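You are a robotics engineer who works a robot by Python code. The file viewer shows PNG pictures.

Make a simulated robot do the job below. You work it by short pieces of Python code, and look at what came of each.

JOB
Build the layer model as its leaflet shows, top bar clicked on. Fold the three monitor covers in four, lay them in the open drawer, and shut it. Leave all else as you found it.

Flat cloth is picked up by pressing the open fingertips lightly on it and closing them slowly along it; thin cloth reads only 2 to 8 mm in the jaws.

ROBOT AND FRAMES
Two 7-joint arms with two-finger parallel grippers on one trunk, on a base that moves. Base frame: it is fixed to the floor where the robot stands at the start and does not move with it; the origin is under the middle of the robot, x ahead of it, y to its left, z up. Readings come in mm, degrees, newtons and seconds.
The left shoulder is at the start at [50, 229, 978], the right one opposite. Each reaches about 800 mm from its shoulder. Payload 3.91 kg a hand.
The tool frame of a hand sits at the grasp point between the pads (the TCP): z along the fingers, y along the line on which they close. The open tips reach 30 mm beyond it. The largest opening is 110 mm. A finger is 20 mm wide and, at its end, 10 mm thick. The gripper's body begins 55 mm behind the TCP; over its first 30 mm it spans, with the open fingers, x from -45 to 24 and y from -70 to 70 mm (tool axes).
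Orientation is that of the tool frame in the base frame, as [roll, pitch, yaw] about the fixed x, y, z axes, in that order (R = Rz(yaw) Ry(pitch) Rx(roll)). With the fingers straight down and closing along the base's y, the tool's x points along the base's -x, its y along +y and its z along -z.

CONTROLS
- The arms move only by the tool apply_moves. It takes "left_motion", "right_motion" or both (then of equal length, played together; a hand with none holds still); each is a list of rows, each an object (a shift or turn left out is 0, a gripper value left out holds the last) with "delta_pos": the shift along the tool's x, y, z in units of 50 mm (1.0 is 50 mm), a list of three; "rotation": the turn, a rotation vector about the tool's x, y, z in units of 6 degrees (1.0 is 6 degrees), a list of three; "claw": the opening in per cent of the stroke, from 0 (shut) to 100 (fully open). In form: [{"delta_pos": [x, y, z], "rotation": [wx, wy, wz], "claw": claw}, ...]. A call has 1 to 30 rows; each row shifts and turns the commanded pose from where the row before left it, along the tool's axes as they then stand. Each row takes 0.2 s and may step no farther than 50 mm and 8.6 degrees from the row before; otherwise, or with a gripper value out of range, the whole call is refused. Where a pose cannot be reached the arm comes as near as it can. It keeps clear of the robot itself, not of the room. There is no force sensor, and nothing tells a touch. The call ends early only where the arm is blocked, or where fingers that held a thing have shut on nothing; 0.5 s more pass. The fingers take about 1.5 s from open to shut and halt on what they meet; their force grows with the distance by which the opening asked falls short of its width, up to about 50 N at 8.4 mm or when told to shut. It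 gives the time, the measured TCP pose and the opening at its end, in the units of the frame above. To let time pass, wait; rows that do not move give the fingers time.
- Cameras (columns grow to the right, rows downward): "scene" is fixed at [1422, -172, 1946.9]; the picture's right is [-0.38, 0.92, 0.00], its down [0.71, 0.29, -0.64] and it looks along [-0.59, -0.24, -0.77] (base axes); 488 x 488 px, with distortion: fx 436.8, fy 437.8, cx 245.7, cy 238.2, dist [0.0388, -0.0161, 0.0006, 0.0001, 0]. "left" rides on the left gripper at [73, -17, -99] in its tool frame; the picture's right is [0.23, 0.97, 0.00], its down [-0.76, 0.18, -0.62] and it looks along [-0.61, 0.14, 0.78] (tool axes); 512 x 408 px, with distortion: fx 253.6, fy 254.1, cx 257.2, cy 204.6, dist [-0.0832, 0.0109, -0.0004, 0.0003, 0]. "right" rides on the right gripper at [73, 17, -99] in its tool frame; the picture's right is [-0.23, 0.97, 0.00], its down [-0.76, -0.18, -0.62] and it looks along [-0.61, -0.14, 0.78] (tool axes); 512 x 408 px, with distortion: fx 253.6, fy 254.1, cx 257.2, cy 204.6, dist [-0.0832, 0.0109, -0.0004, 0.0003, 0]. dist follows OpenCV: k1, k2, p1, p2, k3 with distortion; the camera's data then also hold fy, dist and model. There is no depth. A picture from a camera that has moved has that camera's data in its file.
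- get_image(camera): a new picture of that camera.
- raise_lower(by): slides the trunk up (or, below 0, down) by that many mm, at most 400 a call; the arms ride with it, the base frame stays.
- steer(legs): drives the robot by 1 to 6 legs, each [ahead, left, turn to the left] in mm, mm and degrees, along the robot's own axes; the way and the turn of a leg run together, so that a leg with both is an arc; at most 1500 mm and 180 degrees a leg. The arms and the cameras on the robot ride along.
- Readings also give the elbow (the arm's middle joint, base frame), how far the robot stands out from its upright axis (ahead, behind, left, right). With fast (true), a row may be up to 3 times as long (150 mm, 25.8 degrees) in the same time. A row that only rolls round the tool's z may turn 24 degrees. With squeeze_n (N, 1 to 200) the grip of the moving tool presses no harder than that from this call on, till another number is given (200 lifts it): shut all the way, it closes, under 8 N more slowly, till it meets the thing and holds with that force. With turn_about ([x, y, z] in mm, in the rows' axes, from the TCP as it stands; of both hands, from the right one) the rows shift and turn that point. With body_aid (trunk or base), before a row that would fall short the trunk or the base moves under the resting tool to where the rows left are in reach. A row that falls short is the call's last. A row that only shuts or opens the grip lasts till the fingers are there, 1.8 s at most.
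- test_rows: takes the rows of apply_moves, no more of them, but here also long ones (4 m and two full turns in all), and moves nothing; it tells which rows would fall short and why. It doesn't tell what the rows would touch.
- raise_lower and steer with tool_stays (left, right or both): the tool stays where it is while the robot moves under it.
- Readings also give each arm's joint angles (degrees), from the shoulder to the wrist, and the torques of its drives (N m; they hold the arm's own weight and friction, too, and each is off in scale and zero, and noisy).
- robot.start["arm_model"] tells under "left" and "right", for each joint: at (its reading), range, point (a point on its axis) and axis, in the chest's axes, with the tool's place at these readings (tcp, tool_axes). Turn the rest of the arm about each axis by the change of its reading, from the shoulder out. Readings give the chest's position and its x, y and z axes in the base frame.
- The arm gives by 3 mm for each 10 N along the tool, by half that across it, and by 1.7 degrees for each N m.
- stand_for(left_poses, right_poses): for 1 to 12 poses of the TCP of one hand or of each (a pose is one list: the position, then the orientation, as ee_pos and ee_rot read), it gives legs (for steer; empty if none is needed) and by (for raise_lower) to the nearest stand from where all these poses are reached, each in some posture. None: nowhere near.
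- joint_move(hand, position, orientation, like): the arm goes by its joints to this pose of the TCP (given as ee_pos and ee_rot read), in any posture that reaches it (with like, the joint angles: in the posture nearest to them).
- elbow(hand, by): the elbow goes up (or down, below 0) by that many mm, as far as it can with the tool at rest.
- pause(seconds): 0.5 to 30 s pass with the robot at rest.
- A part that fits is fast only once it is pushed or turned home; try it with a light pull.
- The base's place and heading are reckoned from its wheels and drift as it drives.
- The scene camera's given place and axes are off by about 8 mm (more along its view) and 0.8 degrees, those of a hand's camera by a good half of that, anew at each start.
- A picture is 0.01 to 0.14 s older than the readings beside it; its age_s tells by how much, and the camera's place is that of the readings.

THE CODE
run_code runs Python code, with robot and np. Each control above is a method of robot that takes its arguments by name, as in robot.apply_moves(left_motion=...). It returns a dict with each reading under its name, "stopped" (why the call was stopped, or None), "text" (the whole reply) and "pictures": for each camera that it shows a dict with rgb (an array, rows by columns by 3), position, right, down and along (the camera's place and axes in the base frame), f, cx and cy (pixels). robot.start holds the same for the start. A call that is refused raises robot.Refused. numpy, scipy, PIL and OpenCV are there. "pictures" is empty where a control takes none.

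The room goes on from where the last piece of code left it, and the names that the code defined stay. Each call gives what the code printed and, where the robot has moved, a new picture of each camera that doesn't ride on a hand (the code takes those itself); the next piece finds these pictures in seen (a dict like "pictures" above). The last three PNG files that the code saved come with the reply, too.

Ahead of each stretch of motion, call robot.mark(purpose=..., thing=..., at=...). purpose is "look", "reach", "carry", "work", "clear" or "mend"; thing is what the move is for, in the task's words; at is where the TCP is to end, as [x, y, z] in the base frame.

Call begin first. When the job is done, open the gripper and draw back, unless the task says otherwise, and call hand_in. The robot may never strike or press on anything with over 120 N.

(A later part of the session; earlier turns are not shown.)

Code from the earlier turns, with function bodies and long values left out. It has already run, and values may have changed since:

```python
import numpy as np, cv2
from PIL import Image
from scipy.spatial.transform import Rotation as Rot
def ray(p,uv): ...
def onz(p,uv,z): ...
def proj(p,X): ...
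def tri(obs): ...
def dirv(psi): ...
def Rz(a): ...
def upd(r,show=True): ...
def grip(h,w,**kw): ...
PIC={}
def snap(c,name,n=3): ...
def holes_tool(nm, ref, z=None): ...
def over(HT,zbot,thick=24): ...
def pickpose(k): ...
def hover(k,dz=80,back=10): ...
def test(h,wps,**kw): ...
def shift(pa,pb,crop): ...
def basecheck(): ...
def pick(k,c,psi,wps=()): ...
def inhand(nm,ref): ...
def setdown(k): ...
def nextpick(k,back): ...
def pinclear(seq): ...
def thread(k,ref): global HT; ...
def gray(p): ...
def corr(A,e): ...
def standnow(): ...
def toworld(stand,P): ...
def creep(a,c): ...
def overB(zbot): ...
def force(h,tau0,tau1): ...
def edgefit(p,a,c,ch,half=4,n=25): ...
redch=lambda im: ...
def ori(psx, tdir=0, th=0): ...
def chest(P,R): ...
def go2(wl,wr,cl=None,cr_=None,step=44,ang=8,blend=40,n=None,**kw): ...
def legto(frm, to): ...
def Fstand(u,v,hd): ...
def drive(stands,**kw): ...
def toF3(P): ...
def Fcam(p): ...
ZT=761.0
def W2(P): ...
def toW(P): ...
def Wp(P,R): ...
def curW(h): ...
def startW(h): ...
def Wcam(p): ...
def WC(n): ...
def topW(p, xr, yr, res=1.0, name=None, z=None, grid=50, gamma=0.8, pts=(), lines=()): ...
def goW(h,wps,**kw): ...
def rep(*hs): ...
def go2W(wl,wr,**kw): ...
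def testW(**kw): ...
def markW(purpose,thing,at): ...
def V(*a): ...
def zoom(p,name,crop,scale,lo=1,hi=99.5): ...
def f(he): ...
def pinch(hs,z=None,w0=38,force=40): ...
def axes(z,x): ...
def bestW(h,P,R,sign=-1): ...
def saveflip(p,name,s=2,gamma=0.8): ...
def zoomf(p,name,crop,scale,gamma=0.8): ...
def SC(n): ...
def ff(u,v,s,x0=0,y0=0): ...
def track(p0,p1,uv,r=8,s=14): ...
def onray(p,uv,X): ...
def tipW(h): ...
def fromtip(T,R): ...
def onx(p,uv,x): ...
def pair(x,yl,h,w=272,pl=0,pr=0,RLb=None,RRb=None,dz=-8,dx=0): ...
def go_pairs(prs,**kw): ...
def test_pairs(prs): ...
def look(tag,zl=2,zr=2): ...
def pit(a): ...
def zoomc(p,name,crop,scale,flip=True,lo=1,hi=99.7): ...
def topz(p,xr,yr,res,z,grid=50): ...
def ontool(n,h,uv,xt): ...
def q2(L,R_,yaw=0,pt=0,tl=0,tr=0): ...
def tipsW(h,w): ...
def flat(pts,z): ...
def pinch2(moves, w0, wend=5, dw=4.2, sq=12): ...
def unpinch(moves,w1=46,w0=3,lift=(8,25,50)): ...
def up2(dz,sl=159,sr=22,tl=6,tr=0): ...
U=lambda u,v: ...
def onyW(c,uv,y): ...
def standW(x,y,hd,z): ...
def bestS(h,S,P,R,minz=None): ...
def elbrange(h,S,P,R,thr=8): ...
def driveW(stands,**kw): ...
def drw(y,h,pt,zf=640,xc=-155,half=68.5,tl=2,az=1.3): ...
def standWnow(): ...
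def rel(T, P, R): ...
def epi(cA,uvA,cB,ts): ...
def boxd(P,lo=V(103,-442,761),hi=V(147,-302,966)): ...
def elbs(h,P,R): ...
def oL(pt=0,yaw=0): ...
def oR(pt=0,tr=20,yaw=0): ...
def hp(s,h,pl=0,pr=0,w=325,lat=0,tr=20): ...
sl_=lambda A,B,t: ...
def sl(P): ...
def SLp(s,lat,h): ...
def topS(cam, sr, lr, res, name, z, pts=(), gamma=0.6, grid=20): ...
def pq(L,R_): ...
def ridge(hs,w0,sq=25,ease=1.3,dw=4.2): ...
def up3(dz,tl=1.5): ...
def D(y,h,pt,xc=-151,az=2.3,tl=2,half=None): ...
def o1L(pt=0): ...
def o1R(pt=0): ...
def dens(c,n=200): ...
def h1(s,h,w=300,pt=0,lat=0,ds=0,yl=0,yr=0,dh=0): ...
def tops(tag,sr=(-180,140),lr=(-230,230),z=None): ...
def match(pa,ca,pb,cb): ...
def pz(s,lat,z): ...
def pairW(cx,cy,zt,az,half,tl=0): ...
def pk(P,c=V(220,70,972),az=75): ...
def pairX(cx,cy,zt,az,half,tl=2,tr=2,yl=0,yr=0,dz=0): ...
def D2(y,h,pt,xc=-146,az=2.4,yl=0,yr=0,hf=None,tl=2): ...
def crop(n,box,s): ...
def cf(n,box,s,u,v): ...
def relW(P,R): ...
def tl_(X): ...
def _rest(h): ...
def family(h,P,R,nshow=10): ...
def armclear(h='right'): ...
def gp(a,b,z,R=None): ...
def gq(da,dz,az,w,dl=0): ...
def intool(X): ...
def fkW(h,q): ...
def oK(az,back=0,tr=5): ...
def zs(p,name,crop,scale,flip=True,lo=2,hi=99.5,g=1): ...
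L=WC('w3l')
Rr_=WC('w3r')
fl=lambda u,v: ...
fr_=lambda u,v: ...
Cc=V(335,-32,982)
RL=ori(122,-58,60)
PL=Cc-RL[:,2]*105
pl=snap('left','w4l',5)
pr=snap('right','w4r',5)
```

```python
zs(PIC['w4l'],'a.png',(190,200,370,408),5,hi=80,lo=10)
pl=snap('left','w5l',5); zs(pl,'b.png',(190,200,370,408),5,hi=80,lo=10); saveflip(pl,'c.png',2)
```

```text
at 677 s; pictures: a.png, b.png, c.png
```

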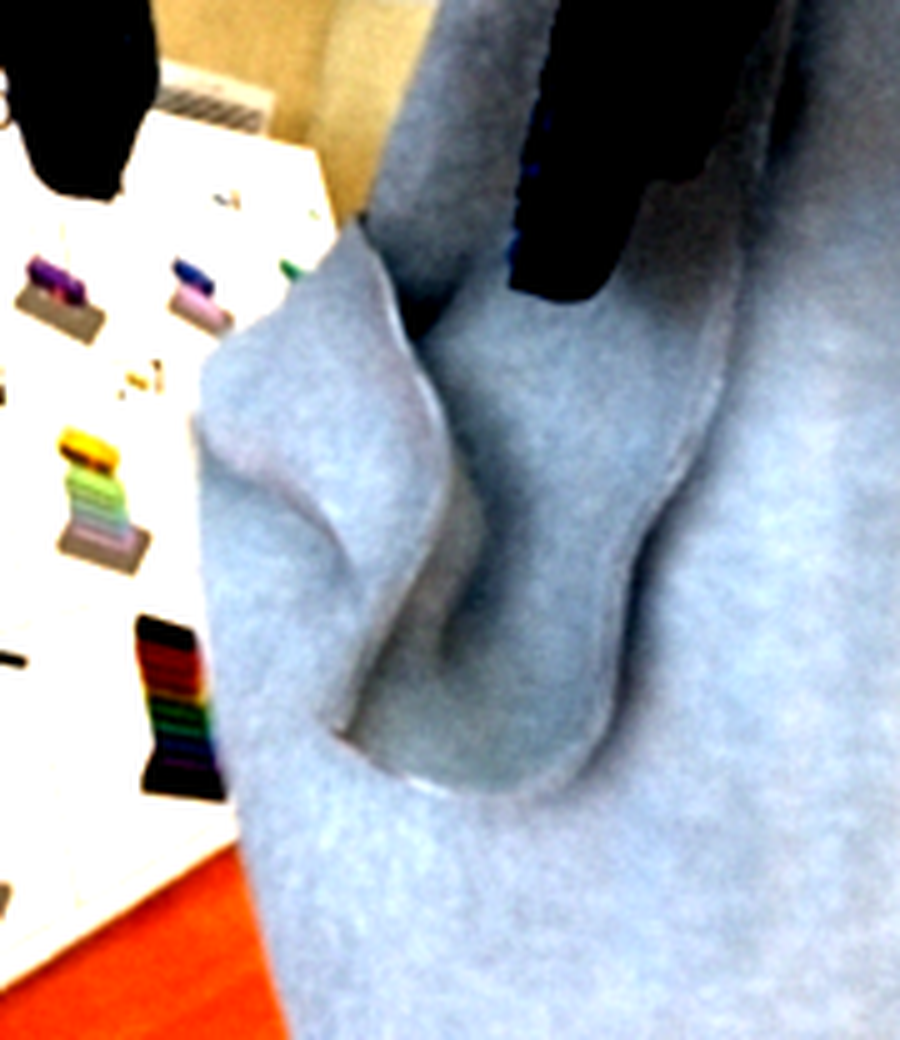

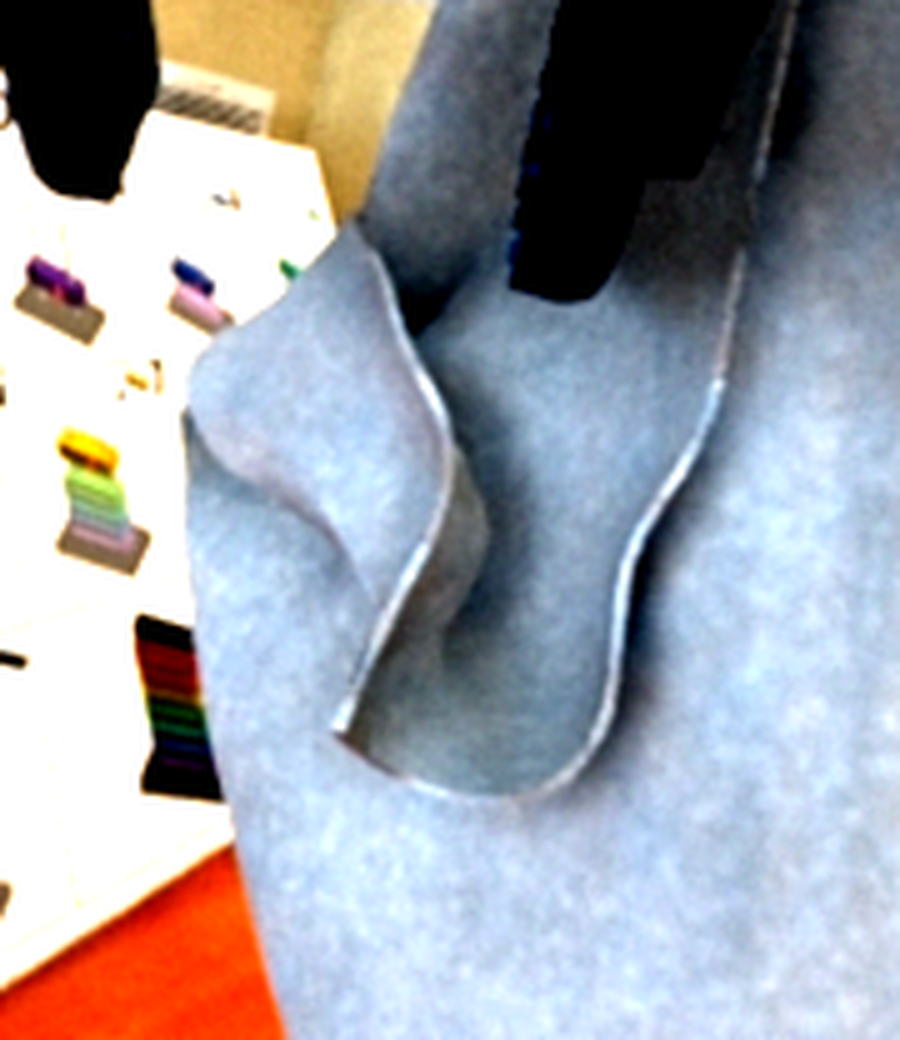

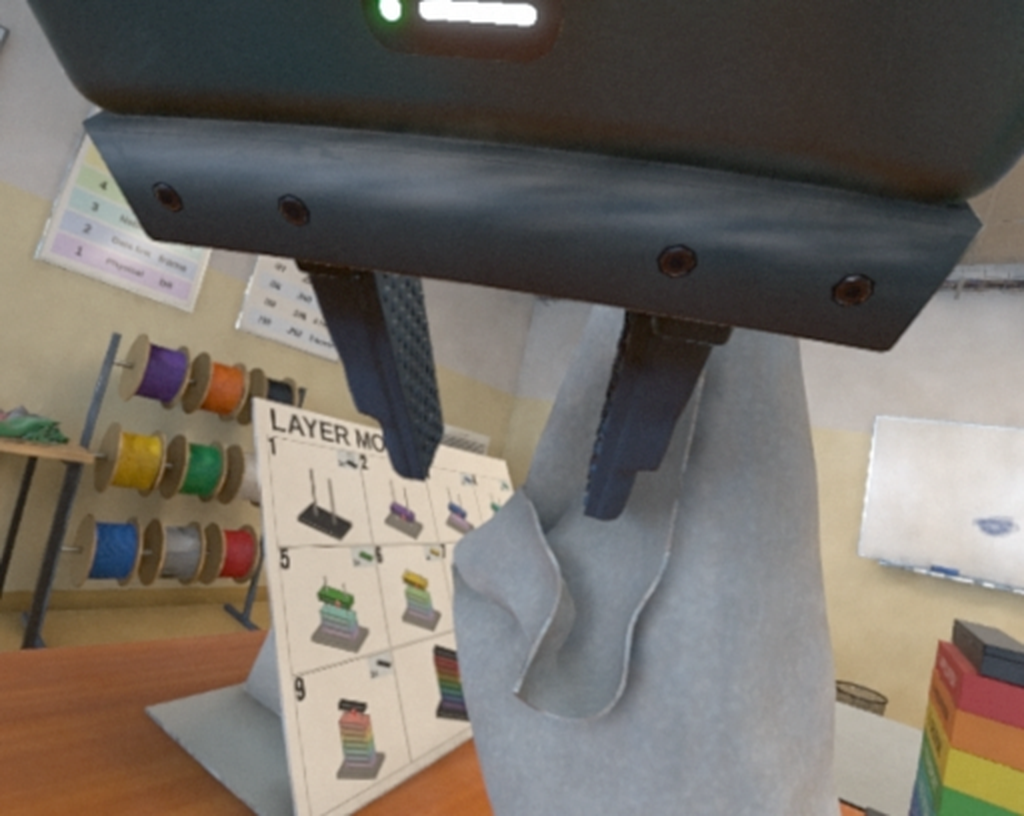

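```python
L5=WC('w5l'); f5=lambda u,v: np.array(ff(u,v,5,190,200))
PT={}
for nm,a,b in [('N',(256,440),(340,735)),('kink',(300,366),(447,450)),('top',(255,318),(355,220)),('outer',(163,420),(190,395)),('cup',(330,470),(560,780)),('e1',(408,330),(722,380)),('e2',(372,400),(632,550))]:
    X,res=tri([(L,fl(*a)),(L5,f5(*b))]); PT[nm]=X; print(nm,X.round(),res)
print(L5['position'])
# trace the edges in both views
e3=[(462,120),(450,170),(435,225),(418,280),(408,330),(390,362),(372,400),(362,440),(345,465),(315,474),(285,470),(262,460),(256,440),(268,415),(285,390),(300,366),(280,342),(255,318)]
e5=[(793,0),(770,120),(742,255),(722,380),(685,470),(632,550),(618,630),(610,715),(575,772),(510,797),(440,790),(385,770),(340,735),(375,650),(420,560),(447,480),(440,410),(405,340),(385,275),(355,220)]
def dens(e,n=20):
    e=np.array(e,float); t=np.linspace(0,len(e)-1,(len(e)-1)*n+1); return np.stack([np.interp(t,range(len(e)),e[:,i]) for i in (0,1)],1)
D3=dens(e3)
for b in e5:
    cand=[]
    for a in D3:
        X,res=tri([(L,fl(*a)),(L5,f5(*b))]); cand.append((np.abs(np.array(res)).sum(),X,a))
    err=np.array([c[0] for c in cand]); idx=[i for i in range(1,len(err)-1) if err[i]<=err[i-1] and err[i]<err[i+1] and err[i]<1.5]
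    print(b,[(cand[i][1].round().tolist(),cand[i][2].round().tolist()) for i in idx])
```

```text
N [281.  22. 963.] [array([ 1.5, -0. ]), array([-3.2,  0.2])]
kink [287.   3. 991.] [array([ 1. , -0.2]), array([-2. ,  0.3])]
top [ 325.  -17. 1014.] [array([-0.9,  0.1]), array([ 1.7, -0.3])]
outer [364. -28. 977.] [array([-2.6, -0.1]), array([ 4.3, -0.1])]
cup [266.   4. 960.] [array([ 0.2, -0. ]), array([-0.5,  0.1])]
e1 [ 259.   -9. 1006.] [array([ 1.4, -0.6]), array([-2.9,  1.1])]
e2 [266.  -9. 984.] [array([ 1.1, -0.3]), array([-2.4,  0.6])]
[ 207.   140.7 1016.7]
(793, 0) [([265.0, -24.0, 1055.0], [439.0, 211.0])]
(770, 120) [([264.0, -20.0, 1038.0], [426.0, 252.0])]
(742, 255) [([264.0, -20.0, 1020.0], [414.0, 302.0])]
(722, 380) [([263.0, -14.0, 1005.0], [401.0, 343.0])]
(685, 470) [([264.0, -11.0, 994.0], [385.0, 373.0])]
(632, 550) [([272.0, -18.0, 981.0], [368.0, 418.0])]
(618, 630) [([270.0, -14.0, 972.0], [359.0, 444.0])]
(610, 715) [([265.0, -4.0, 966.0], [350.0, 458.0])]
(575, 772) [([265.0, 2.0, 961.0], [334.0, 468.0])]
(510, 797) [([269.0, 8.0, 958.0], [308.0, 473.0]), ([252.0, 46.0, 975.0], [292.0, 378.0]), ([248.0, 54.0, 978.0], [289.0, 353.0])]
(440, 790) [([275.0, 13.0, 957.0], [282.0, 468.0]), ([262.0, 38.0, 969.0], [275.0, 405.0]), ([248.0, 64.0, 981.0], [266.0, 329.0])]
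(385, 770) [([278.0, 20.0, 960.0], [260.0, 454.0]), ([278.0, 21.0, 960.0], [259.0, 451.0]), ([277.0, 22.0, 961.0], [258.0, 448.0]), ([276.0, 25.0, 962.0], [257.0, 443.0]), ([273.0, 28.0, 964.0], [259.0, 434.0])]
(340, 735) []
(375, 650) [([296.0, -2.0, 962.0], [262.0, 459.0]), ([295.0, -0.0, 963.0], [260.0, 455.0]), ([293.0, 4.0, 964.0], [258.0, 448.0]), ([292.0, 6.0, 965.0], [257.0, 444.0]), ([288.0, 11.0, 967.0], [260.0, 432.0])]
(420, 560) [([312.0, -35.0, 965.0], [286.0, 470.0]), ([285.0, 9.0, 978.0], [279.0, 399.0]), ([266.0, 42.0, 988.0], [270.0, 332.0])]
(447, 480) [([330.0, -69.0, 971.0], [306.0, 473.0]), ([288.0, 3.0, 987.0], [292.0, 379.0]), ([278.0, 20.0, 990.0], [287.0, 350.0])]
(440, 410) [([355.0, -104.0, 977.0], [309.0, 473.0]), ([299.0, -12.0, 992.0], [294.0, 376.0]), ([290.0, 3.0, 994.0], [290.0, 354.0])]
(405, 340) [([397.0, -148.0, 985.0], [297.0, 472.0]), ([328.0, -44.0, 996.0], [286.0, 389.0]), ([301.0, -3.0, 1001.0], [279.0, 341.0])]
(385, 275) [([454.0, -215.0, 996.0], [291.0, 471.0]), ([361.0, -81.0, 1004.0], [282.0, 395.0]), ([317.0, -18.0, 1008.0], [274.0, 336.0])]
(355, 220) [([528.0, -294.0, 1011.0], [278.0, 467.0]), ([416.0, -142.0, 1013.0], [272.0, 409.0]), ([331.0, -27.0, 1014.0], [264.0, 326.0])]
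at 677 s; pictures: none, as the robot has not moved
```

```python
def unit(v): v=np.array(v,float); return v/np.linalg.norm(v)
Npt=V(281,21,962); zt=dirv(-80); Fp=V(-0.74,-0.13,0.65); Fp=unit(Fp-zt*(Fp@zt))
def frameZY(z,y): z=unit(z); y=unit(y-z*(y@z)); return np.stack([np.cross(y,z),y,z],1)
RA=frameZY(zt,Fp); RB=frameZY(zt,-Fp)
if RA[2,0]>0: RA,RB=RB,RA
print('A x',RA[:,0].round(2),'B x',RB[:,0].round(2))
Pg=Npt-zt*6+Fp*5
for nm,R in (('A',RA),('B',RB)): print(nm,bestW('left',Pg,R),bestW('left',Pg,R,sign=1))
al=12; e=dirv(al); n_=dirv(al+90); C0=V(300,90,0)
for s,h,pt in [(-190,360,0),(-60,280,0),(20,200,0),(-40,130,20),(-130,15,45)]:
    c=C0+e*s
    for nm,ps in (('A',-90),('B',90)):
        P,R=fromtip(c+n_*150+V(0,0,ZT+h+20),Rz(al)@pit(pt)@ori(ps,-90,25))
        print(s,h,nm,bestW('left',P,R),bestW('left',P,R,sign=1))
    P,R=fromtip(c-n_*150+V(0,0,ZT+h),Rz(al)@pit(pt)@ori(-90)); print('   right',P.round(),bestW('right',P,R))
```

```text
A x [-0.6 -0.1 -0.8] B x [0.6 0.1 0.8]
A (35, [23, 17, -27, 79, 113, -56, -46]) (35, [23, 17, -27, 79, -67, 56, 134])
B (35, [23, 17, -27, 79, 113, -56, 134]) (35, [23, 17, -27, 79, -67, 56, -46])
-190 360 A (7, [131, 76, -109, 137, 119, -73, 164]) (7, [50, 55, -16, 137, -74, 108, -2])
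-190 360 B (7, [50, 55, -16, 137, 106, -108, -2]) (7, [131, 76, -109, 137, -61, 73, 164])
   right [ 145.  -96. 1151.] (30, [131, 32, -117, 114, 121, -75, -33])
-60 280 A (27, [114, 66, -114, 113, 112, -63, 145]) (31, [66, 64, -57, 113, -83, 83, -30])
-60 280 B (31, [66, 64, -57, 113, 97, -83, -30]) (27, [114, 66, -114, 113, -68, 63, 145])
   right [ 272.  -69. 1071.] (37, [107, 20, -110, 84, 108, -78, -45])
20 200 A (40, [92, 57, -103, 92, 109, -60, 132]) (42, [73, 57, -76, 92, -82, 71, -45])
20 200 B (42, [73, 57, -76, 92, 98, -71, -45]) (40, [92, 57, -103, 92, -71, 60, 132])
   right [351. -53. 991.] (23, [99, 4, -123, 54, 117, -70, -61])
-40 130 A (26, [7, 30, -6, 118, 44, -88, 122]) (26, [7, 30, -6, 118, -136, 88, -58])
-40 130 B (26, [7, 30, -6, 118, 44, -88, -58]) (26, [7, 30, -6, 118, -136, 88, 122])
   right [282. -67. 919.] (43, [81, 27, -103, 94, 62, -63, -27])
-130 15 A (24, [-32, 10, -1, 120, 25, -40, 91]) (17, [58, 58, -126, 120, 147, 54, 44])
-130 15 B (24, [-32, 10, -1, 120, 25, -40, -89]) (17, [58, 58, -126, 120, 147, 54, -136])
   right [183. -88. 797.] (38, [52, 36, -108, 106, -6, -61, 7])
at 677 s; pictures: none, as the robot has not moved
```

```python
def pathfor(R0,ps,tl=30):
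    Pg=Npt-zt*6+Fp*5
    Rp=Rz(al)@ori(ps,-90,tl)
    Rm=Rot.from_matrix(R0); dR=Rot.from_matrix(Rp@R0.T).as_rotvec()
    mid=lambda t:Rot.from_rotvec(dR*t).as_matrix()@R0
    wl=[(Pg-zt*50,R0),(Pg,R0),(Pg+V(0,25,-35),mid(0.25)),(V(250,110,970),mid(0.55)),(V(180,190,1080),mid(0.8))]
    for s,h,pt in [(-170,360,0),(-60,280,0),(20,200,0),(-40,130,20),(-130,15,45)]:
        c=C0+e*s; wl.append(fromtip(c+n_*150+V(0,0,ZT+h+20),Rz(al)@pit(pt)@ori(ps,-90,tl)))
    return wl,np.degrees(np.linalg.norm(dR)),unit(dR).round(2)
for nm,R,ps in (('A',RA,-90),('B',RB,90)):
    wl,ang_,ax=pathfor(R,ps); print(nm,ang_,ax); print(testW(left=wl))
```

```text
A 145.79250980740073 [0.  0.9 0.5]
every row is in reach
B 145.79250980740076 [0.  0.9 0.5]
every row is in reach
at 677 s; pictures: scene
```

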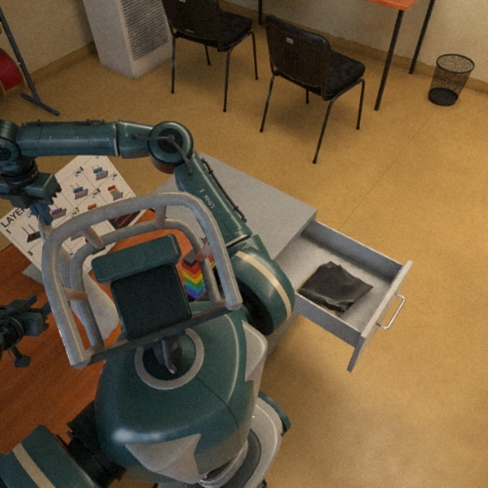

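```python
Pg=Npt-zt*6+Fp*5
markW('reach','white monitor cover: second corner',Pg)
R0=curW('left')[1]; dR=Rot.from_matrix(RA@R0.T).as_rotvec()
goW('left',[(V(274,70,1005),Rot.from_rotvec(dR*0.45).as_matrix()@R0),(Pg-zt*48,RA)],claw=38,step=26,ang=7,blend=25)
pl=snap('left','w6l',5); pr=snap('right','w6r',3)
zs(pl,'a.png',(170,150,380,370),4.5,hi=85,lo=5); zs(pr,'b.png',(160,180,360,390),4.5)
L6=WC('w6l')
def toflip(cam,X,s,x0,y0):
    u,v=proj(cam,X)[0]; return np.round([((511-u)-x0+0.5)*s-0.5,((407-v)-y0+0.5)*s-0.5])
for k,X in PT.items(): print(k,toflip(L6,X,4.5,170,150))
```

```text
t 679.6 left W [268.2  71.9 965.3] err [ 0.3 -1.6  0. ] grip 37.0 q [49, 42, -79, 81, -2, 41, 98]
N [349. 453.]
kink [476. 413.]
top [450. 306.]
outer [220. 322.]
cup [408. 601.]
e1 [656. 508.]
e2 [527. 552.]
at 680 s; pictures: scene, a.png, b.png
```

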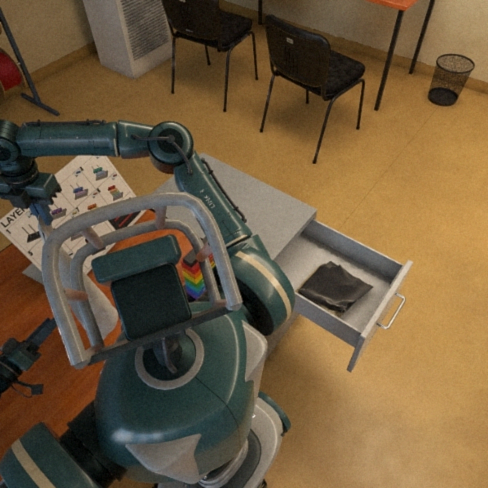

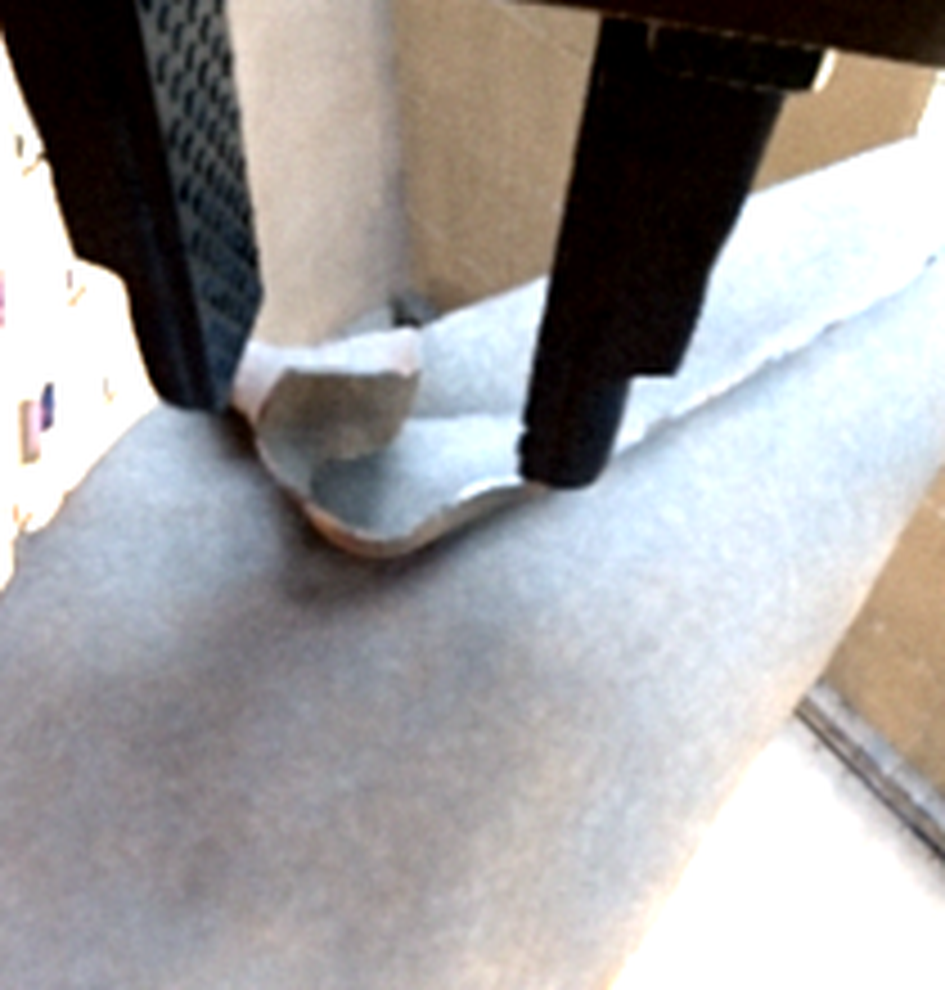

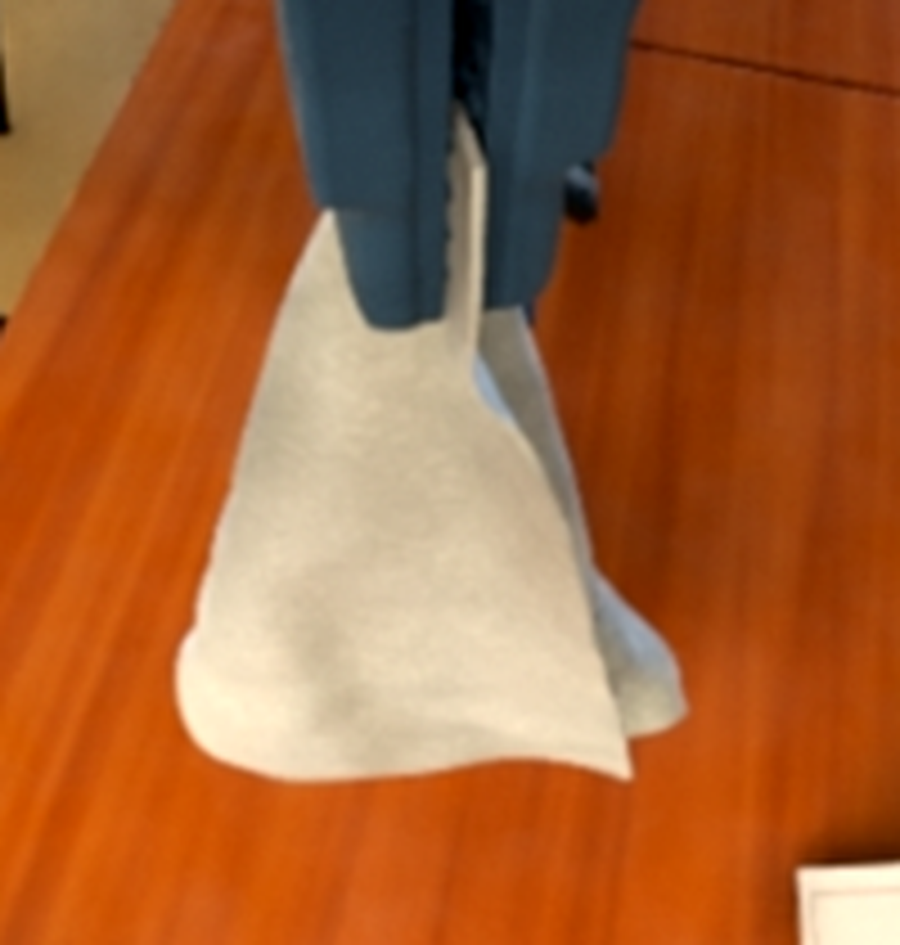

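```python
f6=lambda u,v: np.array(ff(u,v,4.5,170,150))
Pl,Rl=curW('left')
for nm,a,b,c in [('N',(256,440),(340,735),(285,371)),('kink',(300,366),(447,450),(413,373)),('top',(255,318),(355,220),(412,328)),('cup',(330,470),(560,780),(370,550))]:
    X,res=tri([(L5,f5(*b)),(L6,f6(*c))]); X3,res3=tri([(L,fl(*a)),(L5,f5(*b)),(L6,f6(*c))]); print(nm,X.round(),res,'tool',(Rl.T@(X-Pl)).round(),'|',X3.round(),res3,(Rl.T@(X3-Pl)).round())
pl=snap('left','w7l',6); zs(pl,'a.png',(200,190,320,300),8,hi=90,lo=5)
for t in (150,160,170,180,190):
    d=unit(ray(L6,f6(285,371))); print(t,(Rl.T@(np.array(L6['position'])+d*t-Pl)).round())
```

```text
N [287.  28. 962.] [array([13.1,  0.5]), array([-6.8, -7.8])] tool [-4. 11. 46.] | [285.  25. 962.] [array([6. , 0.4]), array([6.5, 1.2]), array([ -9.4, -12.2])] [-3.  9. 49.]
kink [296.   1. 988.] [array([8.8, 0.4]), array([-4.7, -5.2])] tool [-26.  -4.  75.] | [294.  -0. 990.] [array([ 4. , -1.5]), array([4.8, 2.2]), array([-7.6, -6.7])] [-26.  -6.  76.]
top [ 340.  -38. 1014.] [array([1.2, 0.2]), array([-0.6, -0.8])] tool [-70.   7. 121.] | [ 337.  -31. 1015.] [array([-0.9, -2.8]), array([2.3, 1. ]), array([-2.7,  1.9])] [-69.   5. 114.]
cup [269.   7. 960.] [array([8.4, 0.8]), array([-4.6, -5. ])] tool [11. -4. 64.] | [269.   4. 960.] [array([2.8, 0.2]), array([5.3, 2. ]), array([-5.3, -7.5])] [12. -5. 67.]
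150 [ 2. 12. 28.]
160 [-3. 14. 36.]
170 [-8. 16. 44.]
180 [-13.  18.  53.]
190 [-18.  20.  61.]
at 680 s; pictures: a.png
```

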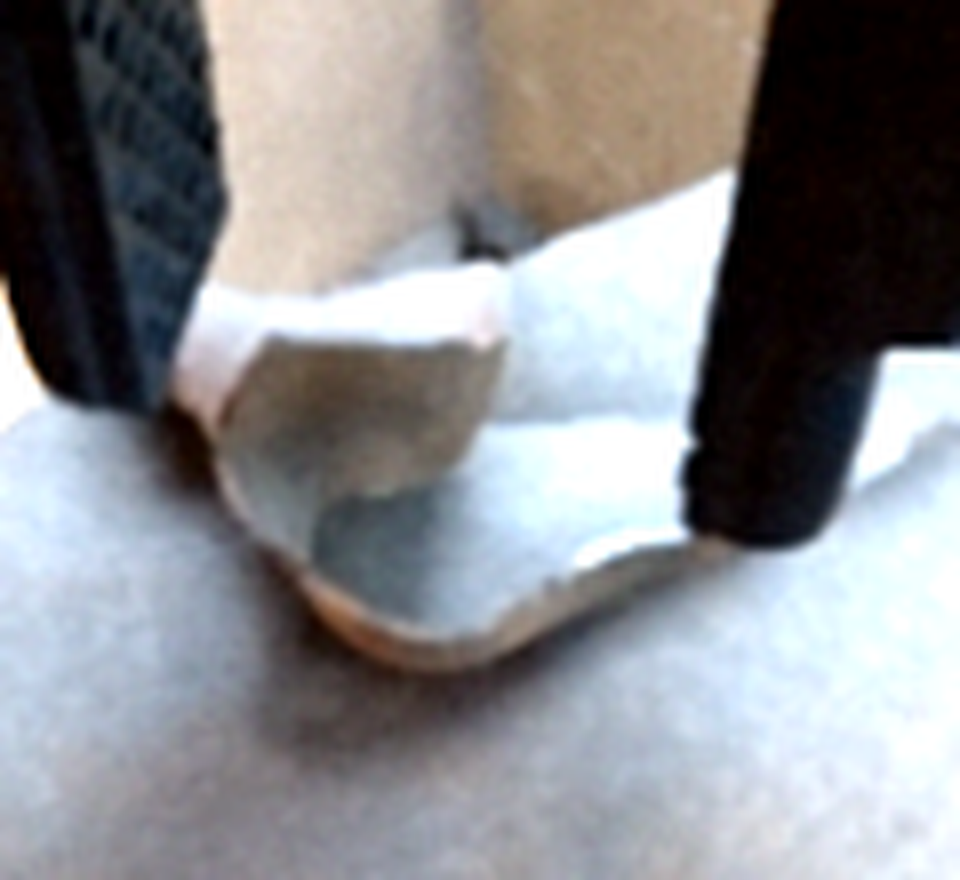

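```python
P0,R0=startW('left')
goW('left',[(P0+R0@V(-1,9,6),R0),(P0+R0@V(-2,10,33),R0)],claw=42,step=14,blend=6)
pl=snap('left','w8l',6); zs(pl,'a.png',(170,110,340,290),5.5,hi=90,lo=3)
pr=snap('right','w8r',3); zs(pr,'b.png',(160,180,360,390),4.5)
```

```text
t 680.9 left W [282.4  41.1 959.8] err [-0.  -1.4 -0.4] grip 42.2 q [50, 36, -79, 76, -3, 40, 98]
at 681 s; pictures: scene, a.png, b.png
```

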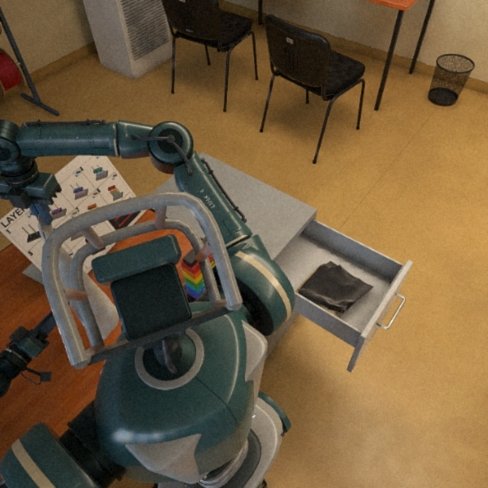

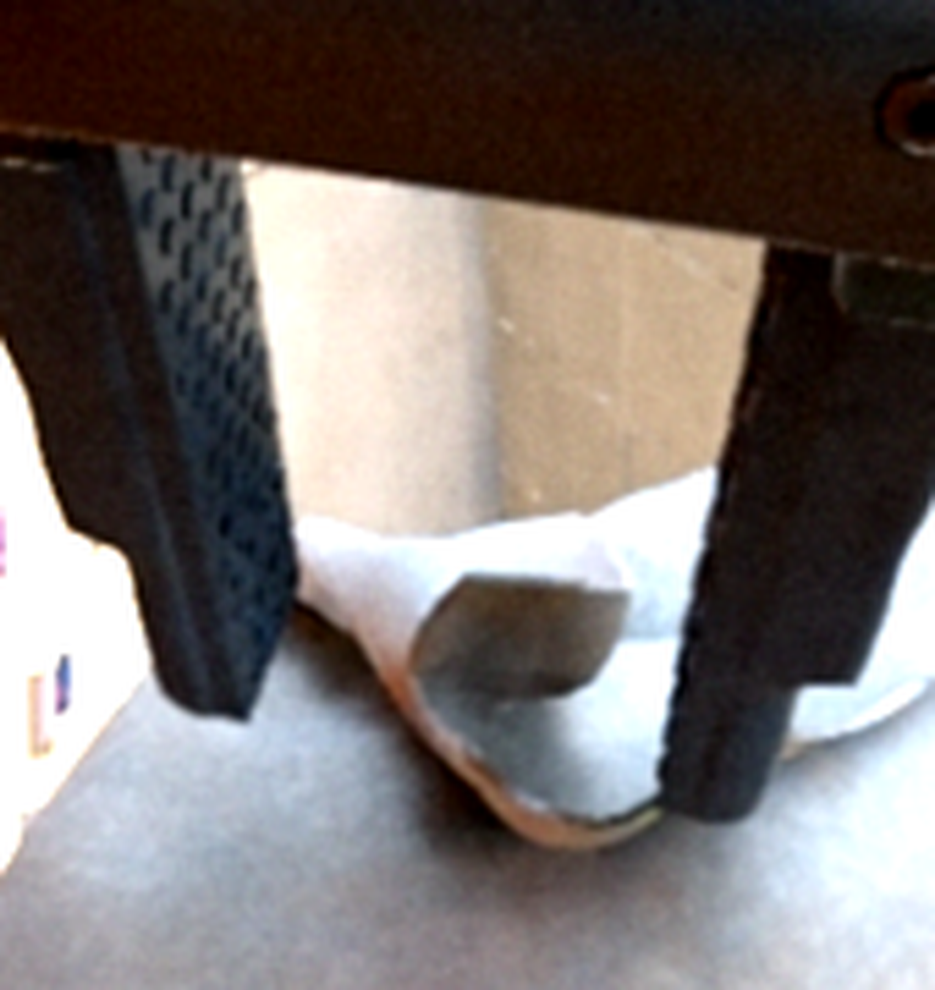

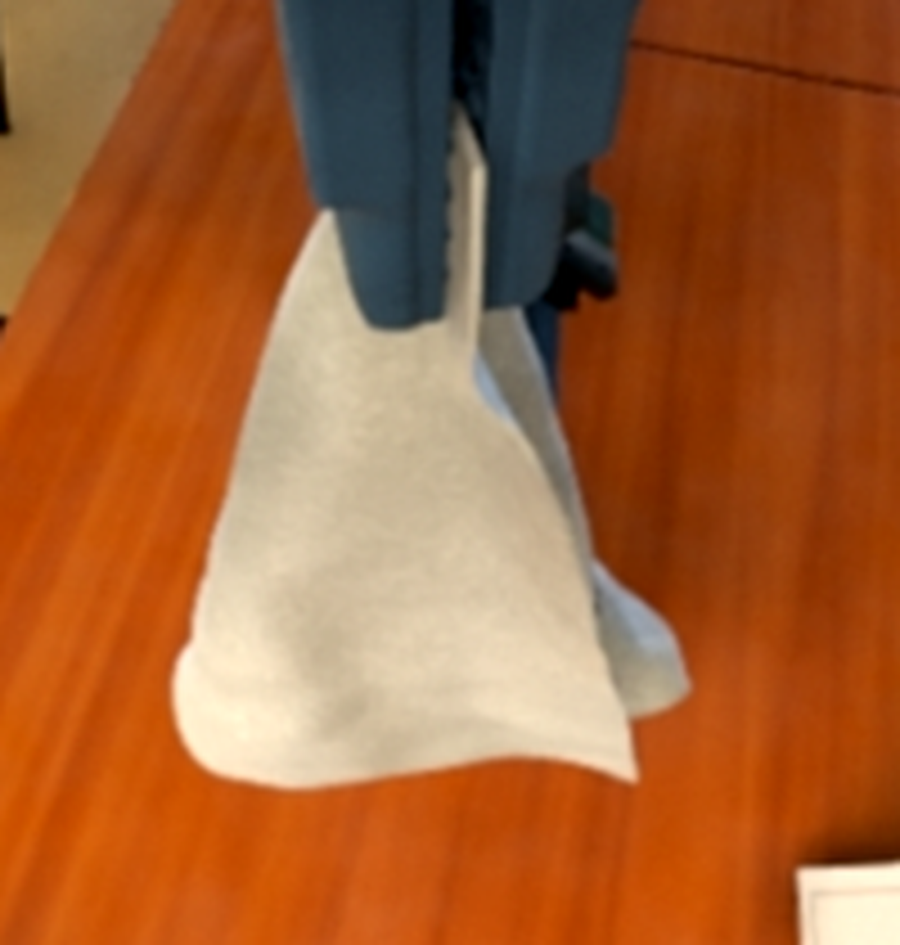

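```python
L8=WC('w8l'); f8=lambda u,v: np.array(ff(u,v,5.5,170,110)); Pl,Rl=curW('left')
T=lambda X:(Rl.T@(X-Pl)).round(1)
d=unit(ray(L8,f8(463,577)))
for t in (130,140,150,160,170,180): X=np.array(L8['position'])+d*t; print(t,X.round(),T(X))
for nm,obs in [('6+8',[(L6,f6(285,371)),(L8,f8(463,577))]),('5+8',[(L5,f5(340,735)),(L8,f8(463,577))]),('3+8',[(L,fl(256,440)),(L8,f8(463,577))])]:
    X,res=tri(obs); print(nm,X.round(),T(X),res)
for nm,obs in [('kink6+8',[(L6,f6(413,373)),(L8,f8(627,592))]),('kink5+8',[(L5,f5(447,450)),(L8,f8(627,592))]),('cup',[(L5,f5(560,780)),(L8,f8(570,840))])]:
    X,res=tri(obs); print(nm,X.round(),T(X),res)
for z in (955,962,969): print(z,onz(L,fl(256,440),z).round(),onz(L5,f5(340,735),z).round(),onz(L6,f6(285,371),z).round(),onz(L8,f8(463,577),z).round())
```

```text
130 [282.  35. 958.] [ 2.2 -0.   5.9]
140 [288.  28. 962.] [-3.5  1.3 14. ]
150 [294.  21. 965.] [-9.2  2.5 22.1]
160 [300.  14. 969.] [-14.9   3.8  30.2]
170 [306.   7. 972.] [-20.7   5.1  38.3]
180 [312.  -1. 976.] [-26.4   6.3  46.5]
6+8 [290.  30. 961.] [-4.6  3.6 12.1] [array([-3. , -3.7]), array([3.6, 4.4])]
5+8 [285.  26. 962.] [-1.4 -1.7 15. ] [array([7. , 0.3]), array([-4.4, -5.1])]
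3+8 [290.  18. 965.] [-5.6 -0.8 24.1] [array([4.4, 1.2]), array([-4.2, -8. ])]
kink6+8 [290.  14. 982.] [-18.6 -12.8  28.6] [array([-2.2, -3.4]), array([2.7, 3.9])]
kink5+8 [293.   0. 989.] [-23.8 -16.7  42.1] [array([4. , 0.3]), array([-2.4, -2.8])]
cup [268.   4. 960.] [ 13.8 -15.5  34. ] [array([3.6, 0.5]), array([-2.3, -2.6])]
955 [245.  61. 955.] [292.   8. 955.] [279.  48. 955.] [277.  41. 955.]
962 [275.  27. 962.] [283.  23. 962.] [296.  28. 962.] [289.  27. 962.]
969 [305.  -8. 969.] [273.  38. 969.] [313.   7. 969.] [300.  13. 969.]
at 681 s; pictures: none, as the robot has not moved
```

```python
P0,R0=startW('left')
goW('left',[(P0+R0@V(-3,1,10),R0)],claw=30,step=8,blend=4)
grip('left',0,squeeze_n=18,show=False); rep('left','right')
pl=snap('left','w9l',5); zs(pl,'a.png',(170,110,340,290),5.5,hi=90,lo=3)
pr=snap('right','w9r',3); zs(pr,'b.png',(160,180,360,390),4.5)
```

```text
t 681.7 left W [287.1  31.8 961.9] err [ 0.3 -1.4  0. ] grip 32.2 q [51, 35, -79, 75, -3, 40, 98]
t 683.7 left W [286.6  31.4 961.8] err [-0.1 -1.8 -0.1] grip 1.9 q [50, 35, -79, 76, -3, 40, 98]
t 683.7 right W [ 288.3  -70.3 1250.8] err [-1.7 -0.3  0.8] grip 1.9 q [123, 14, -108, 66, 122, -96, -71]
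at 685 s; pictures: scene, a.png, b.png
```

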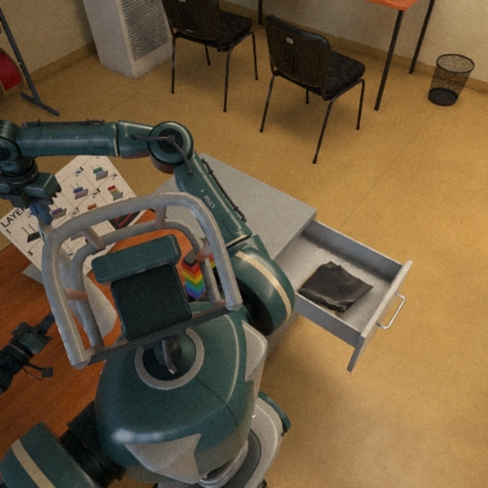

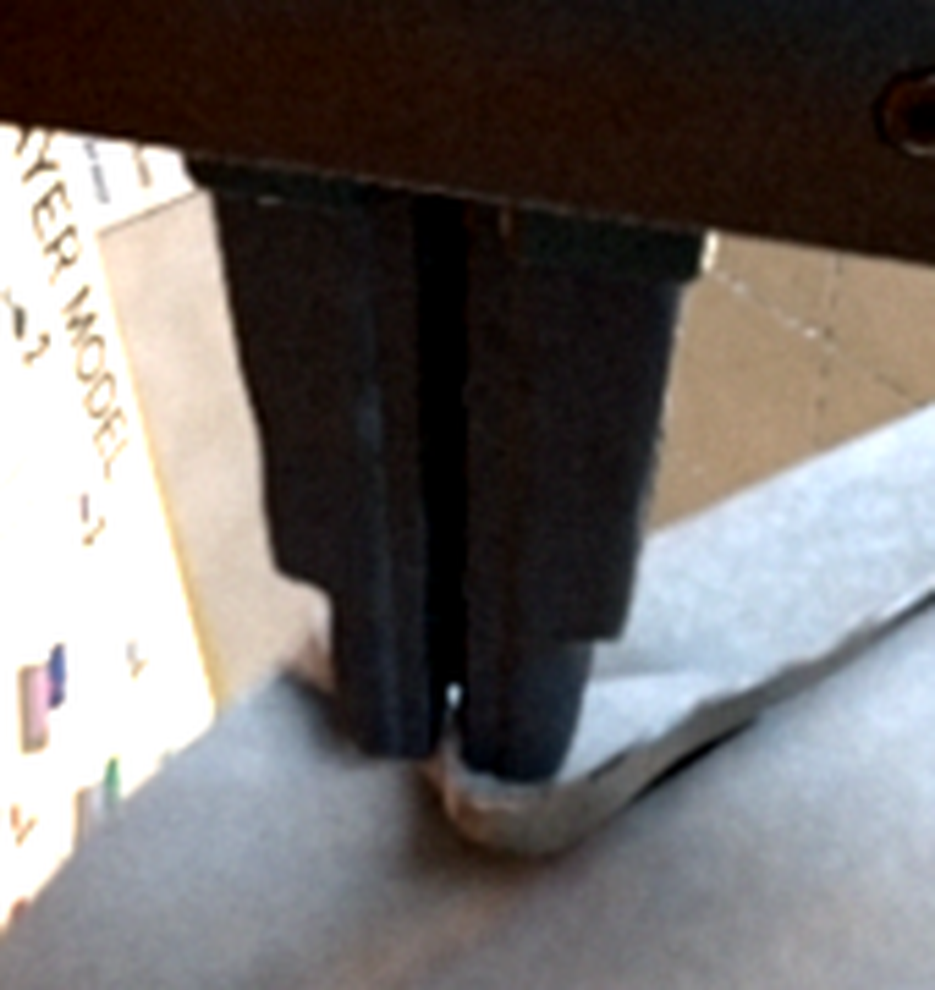

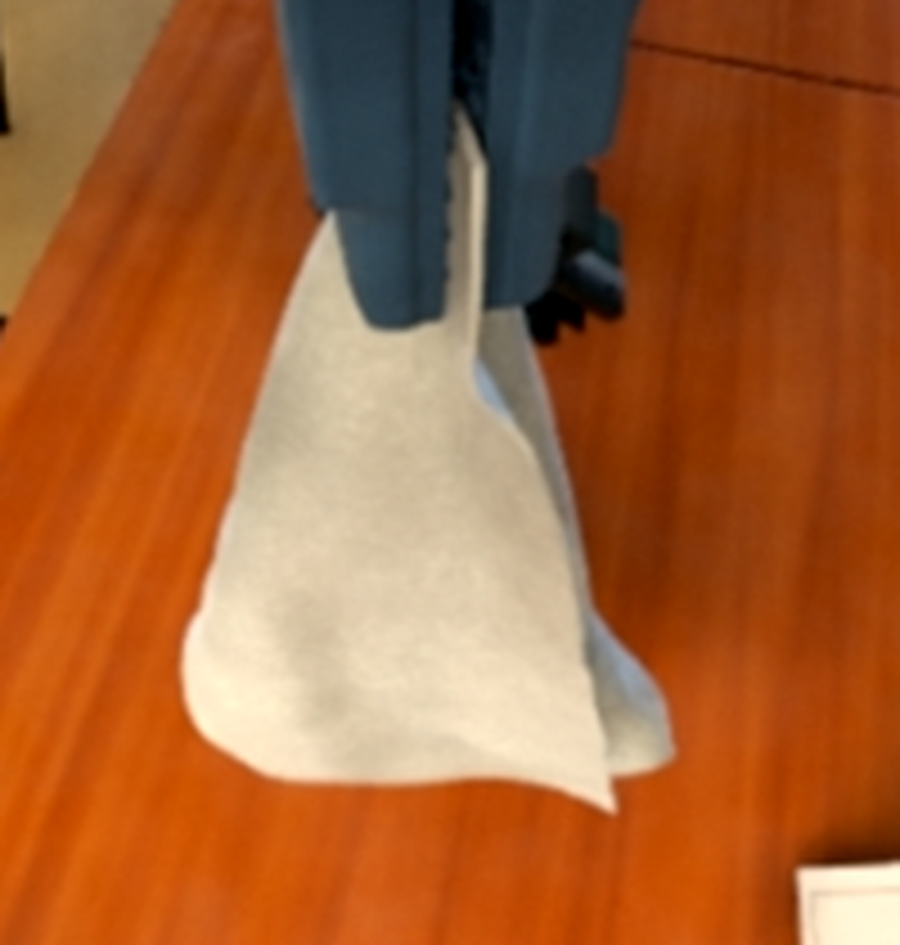

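```python
al=12; e=dirv(al); n_=dirv(al+90); C0=V(325,110,0)
Rp=Rz(al)@ori(-90,-90,35); R0=startW('left')[1]; dR=Rot.from_matrix(Rp@R0.T).as_rotvec()
mid=lambda t:Rot.from_rotvec(dR*t).as_matrix()@R0
Kt=V(284,-61,1221)
arc=lambda a,r_,az=102:Kt+dirv(az)*r_*np.sin(np.radians(a))-V(0,0,r_*np.cos(np.radians(a)))
wl=[fromtip(arc(22,278,92),mid(0.17)),fromtip(arc(36,282,98),mid(0.45)),fromtip(arc(52,283),mid(0.72))]
rest=[fromtip(V(170,190,1110),mid(0.92))]
for s,h,pt in [(-215,375,0),(-130,280,0),(0,140,10),(-60,100,30),(-130,15,45)]:
    c=C0+e*s; rest.append(fromtip(c+n_*148+V(0,0,ZT+h+25),Rz(al)@pit(pt)@ori(-90,-90,35)))
print(testW(left=wl+rest))
markW('work','white monitor cover: open the pleat and spread it',wl[-1][0])
goW('left',wl,step=24,ang=7,blend=25,squeeze_n=30)
r=robot.pause(seconds=0.5); upd(r,False)
pl=snap('left','w10l',3); pr=snap('right','w10r',3); saveflip(pl,'a.png',2); saveflip(pr,'b.png',2)
```

```text
every row is in reach
t 688.8 left W [ 225.6  174.8 1065.3] err [-0.1 -1.8 -1. ] grip 1.9 q [123, 62, -140, 123, 102, -16, 119]
at 690 s; pictures: scene, a.png, b.png
```

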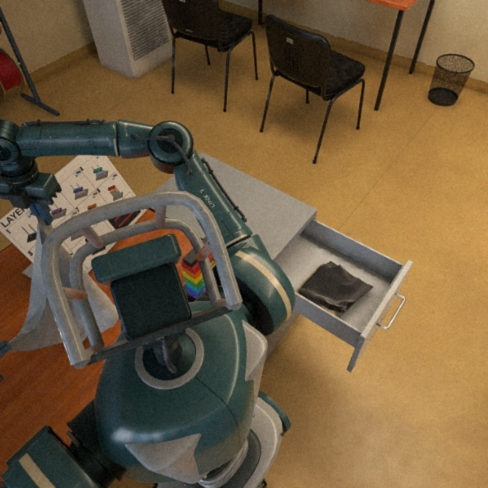

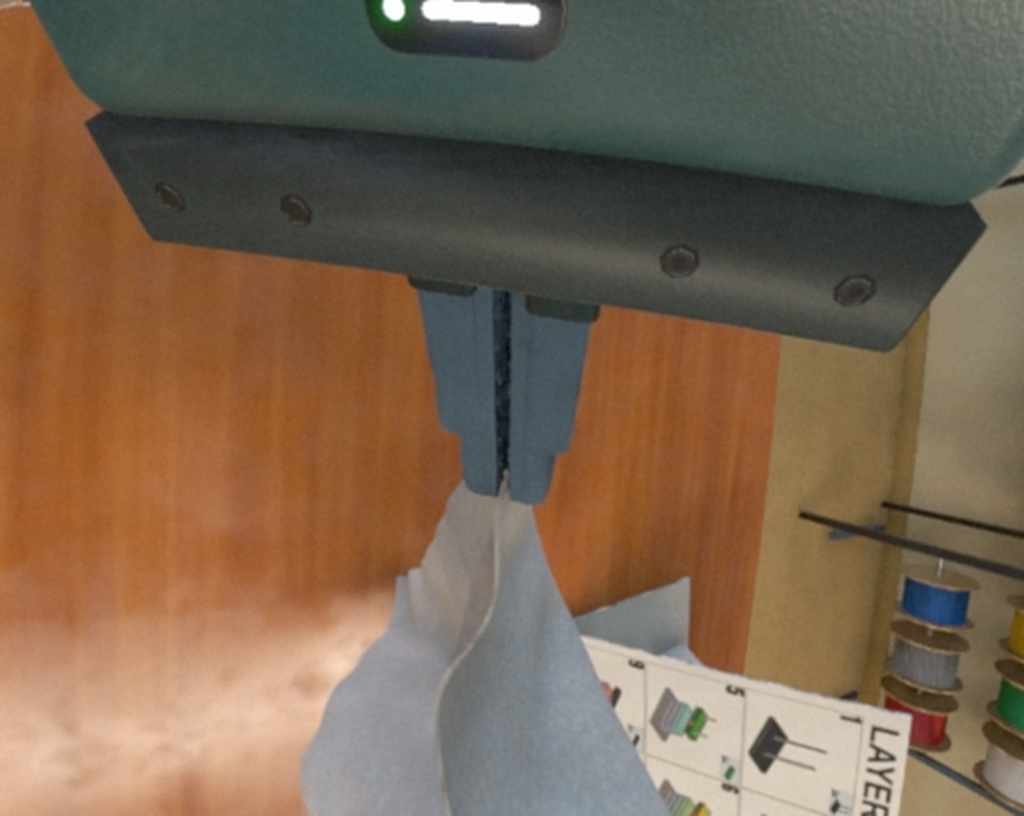

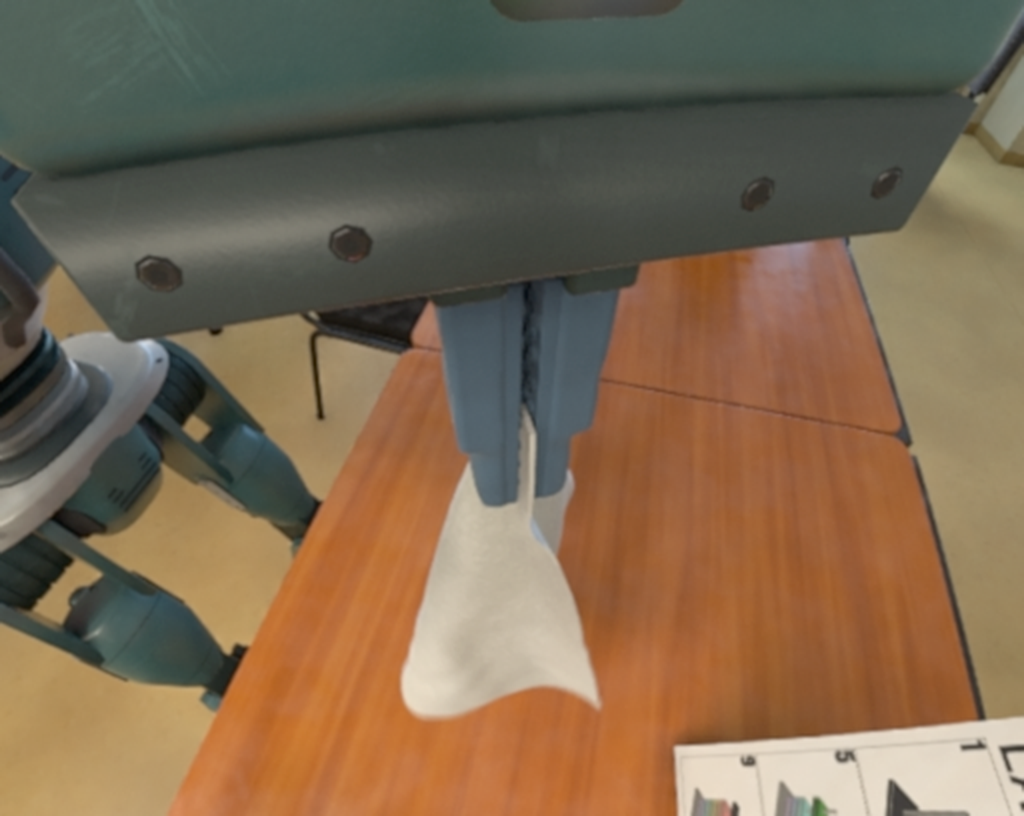

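```python
def wp(s,h,pt=0,w=298,lat=0,ds=0,dh=31,tl=35,tr=0,ptl=None):
    c=C0+e*s+n_*lat; ptl=pt if ptl is None else ptl
    return fromtip(c+n_*w/2+e*ds+V(0,0,ZT+h+dh),Rz(al)@pit(ptl)@ori(-90,-90,tl)),fromtip(c-n_*w/2-e*ds+V(0,0,ZT+h),Rz(al)@pit(pt)@ori(-90,-90,tr))
a,b=wp(-205,362)
tl0,tr0=tipW('left'),tipW('right'); tl1=a[0]+30*a[1][:,2]; tr1=b[0]+30*b[1][:,2]
prs=[]
for t in (0.33,0.66,1):
    tr_=tr0+(tr1-tr0)*t; d=unit((tl0-tr0)*(1-t)+(tl1-tr1)*t)*(293+(np.linalg.norm(tl1-tr1)-293)*t)
    prs.append((fromtip(tr_+d,mid(0.72+0.28*t)),fromtip(tr_,ori(-62+(al-90+62)*t))))
print(np.linalg.norm(tl0-tr0),tl1,tr1)
markW('work','white monitor cover: spread it between both hands',b[0])
go_pairs(prs,step=26,ang=6,blend=30)
r=robot.pause(seconds=0.8); upd(r,False)
pl=snap('left','w11l',3); pr=snap('right','w11r',3); ps=snap('scene','w11s',3); saveflip(pl,'a.png',2); saveflip(pr,'b.png',2); zoom(ps,'c.png',(0,230,200,488),4)
```

```text
290.4157938885718 [  93.5  213.1 1154. ] [ 155.5  -78.4 1123. ]
t 693.2 left W [  89.   228.8 1177.4] err [-0.9 -1.2 -1.2] grip 1.9 q [132, 86, -110, 135, 122, -71, 154]
t 693.2 right W [ 154.3  -78.3 1153. ] err [-1.1  0.1  0. ] grip 1.9 q [127, 29, -113, 111, 119, -77, -32]
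at 696 s; pictures: scene, a.png, b.png, c.png
```

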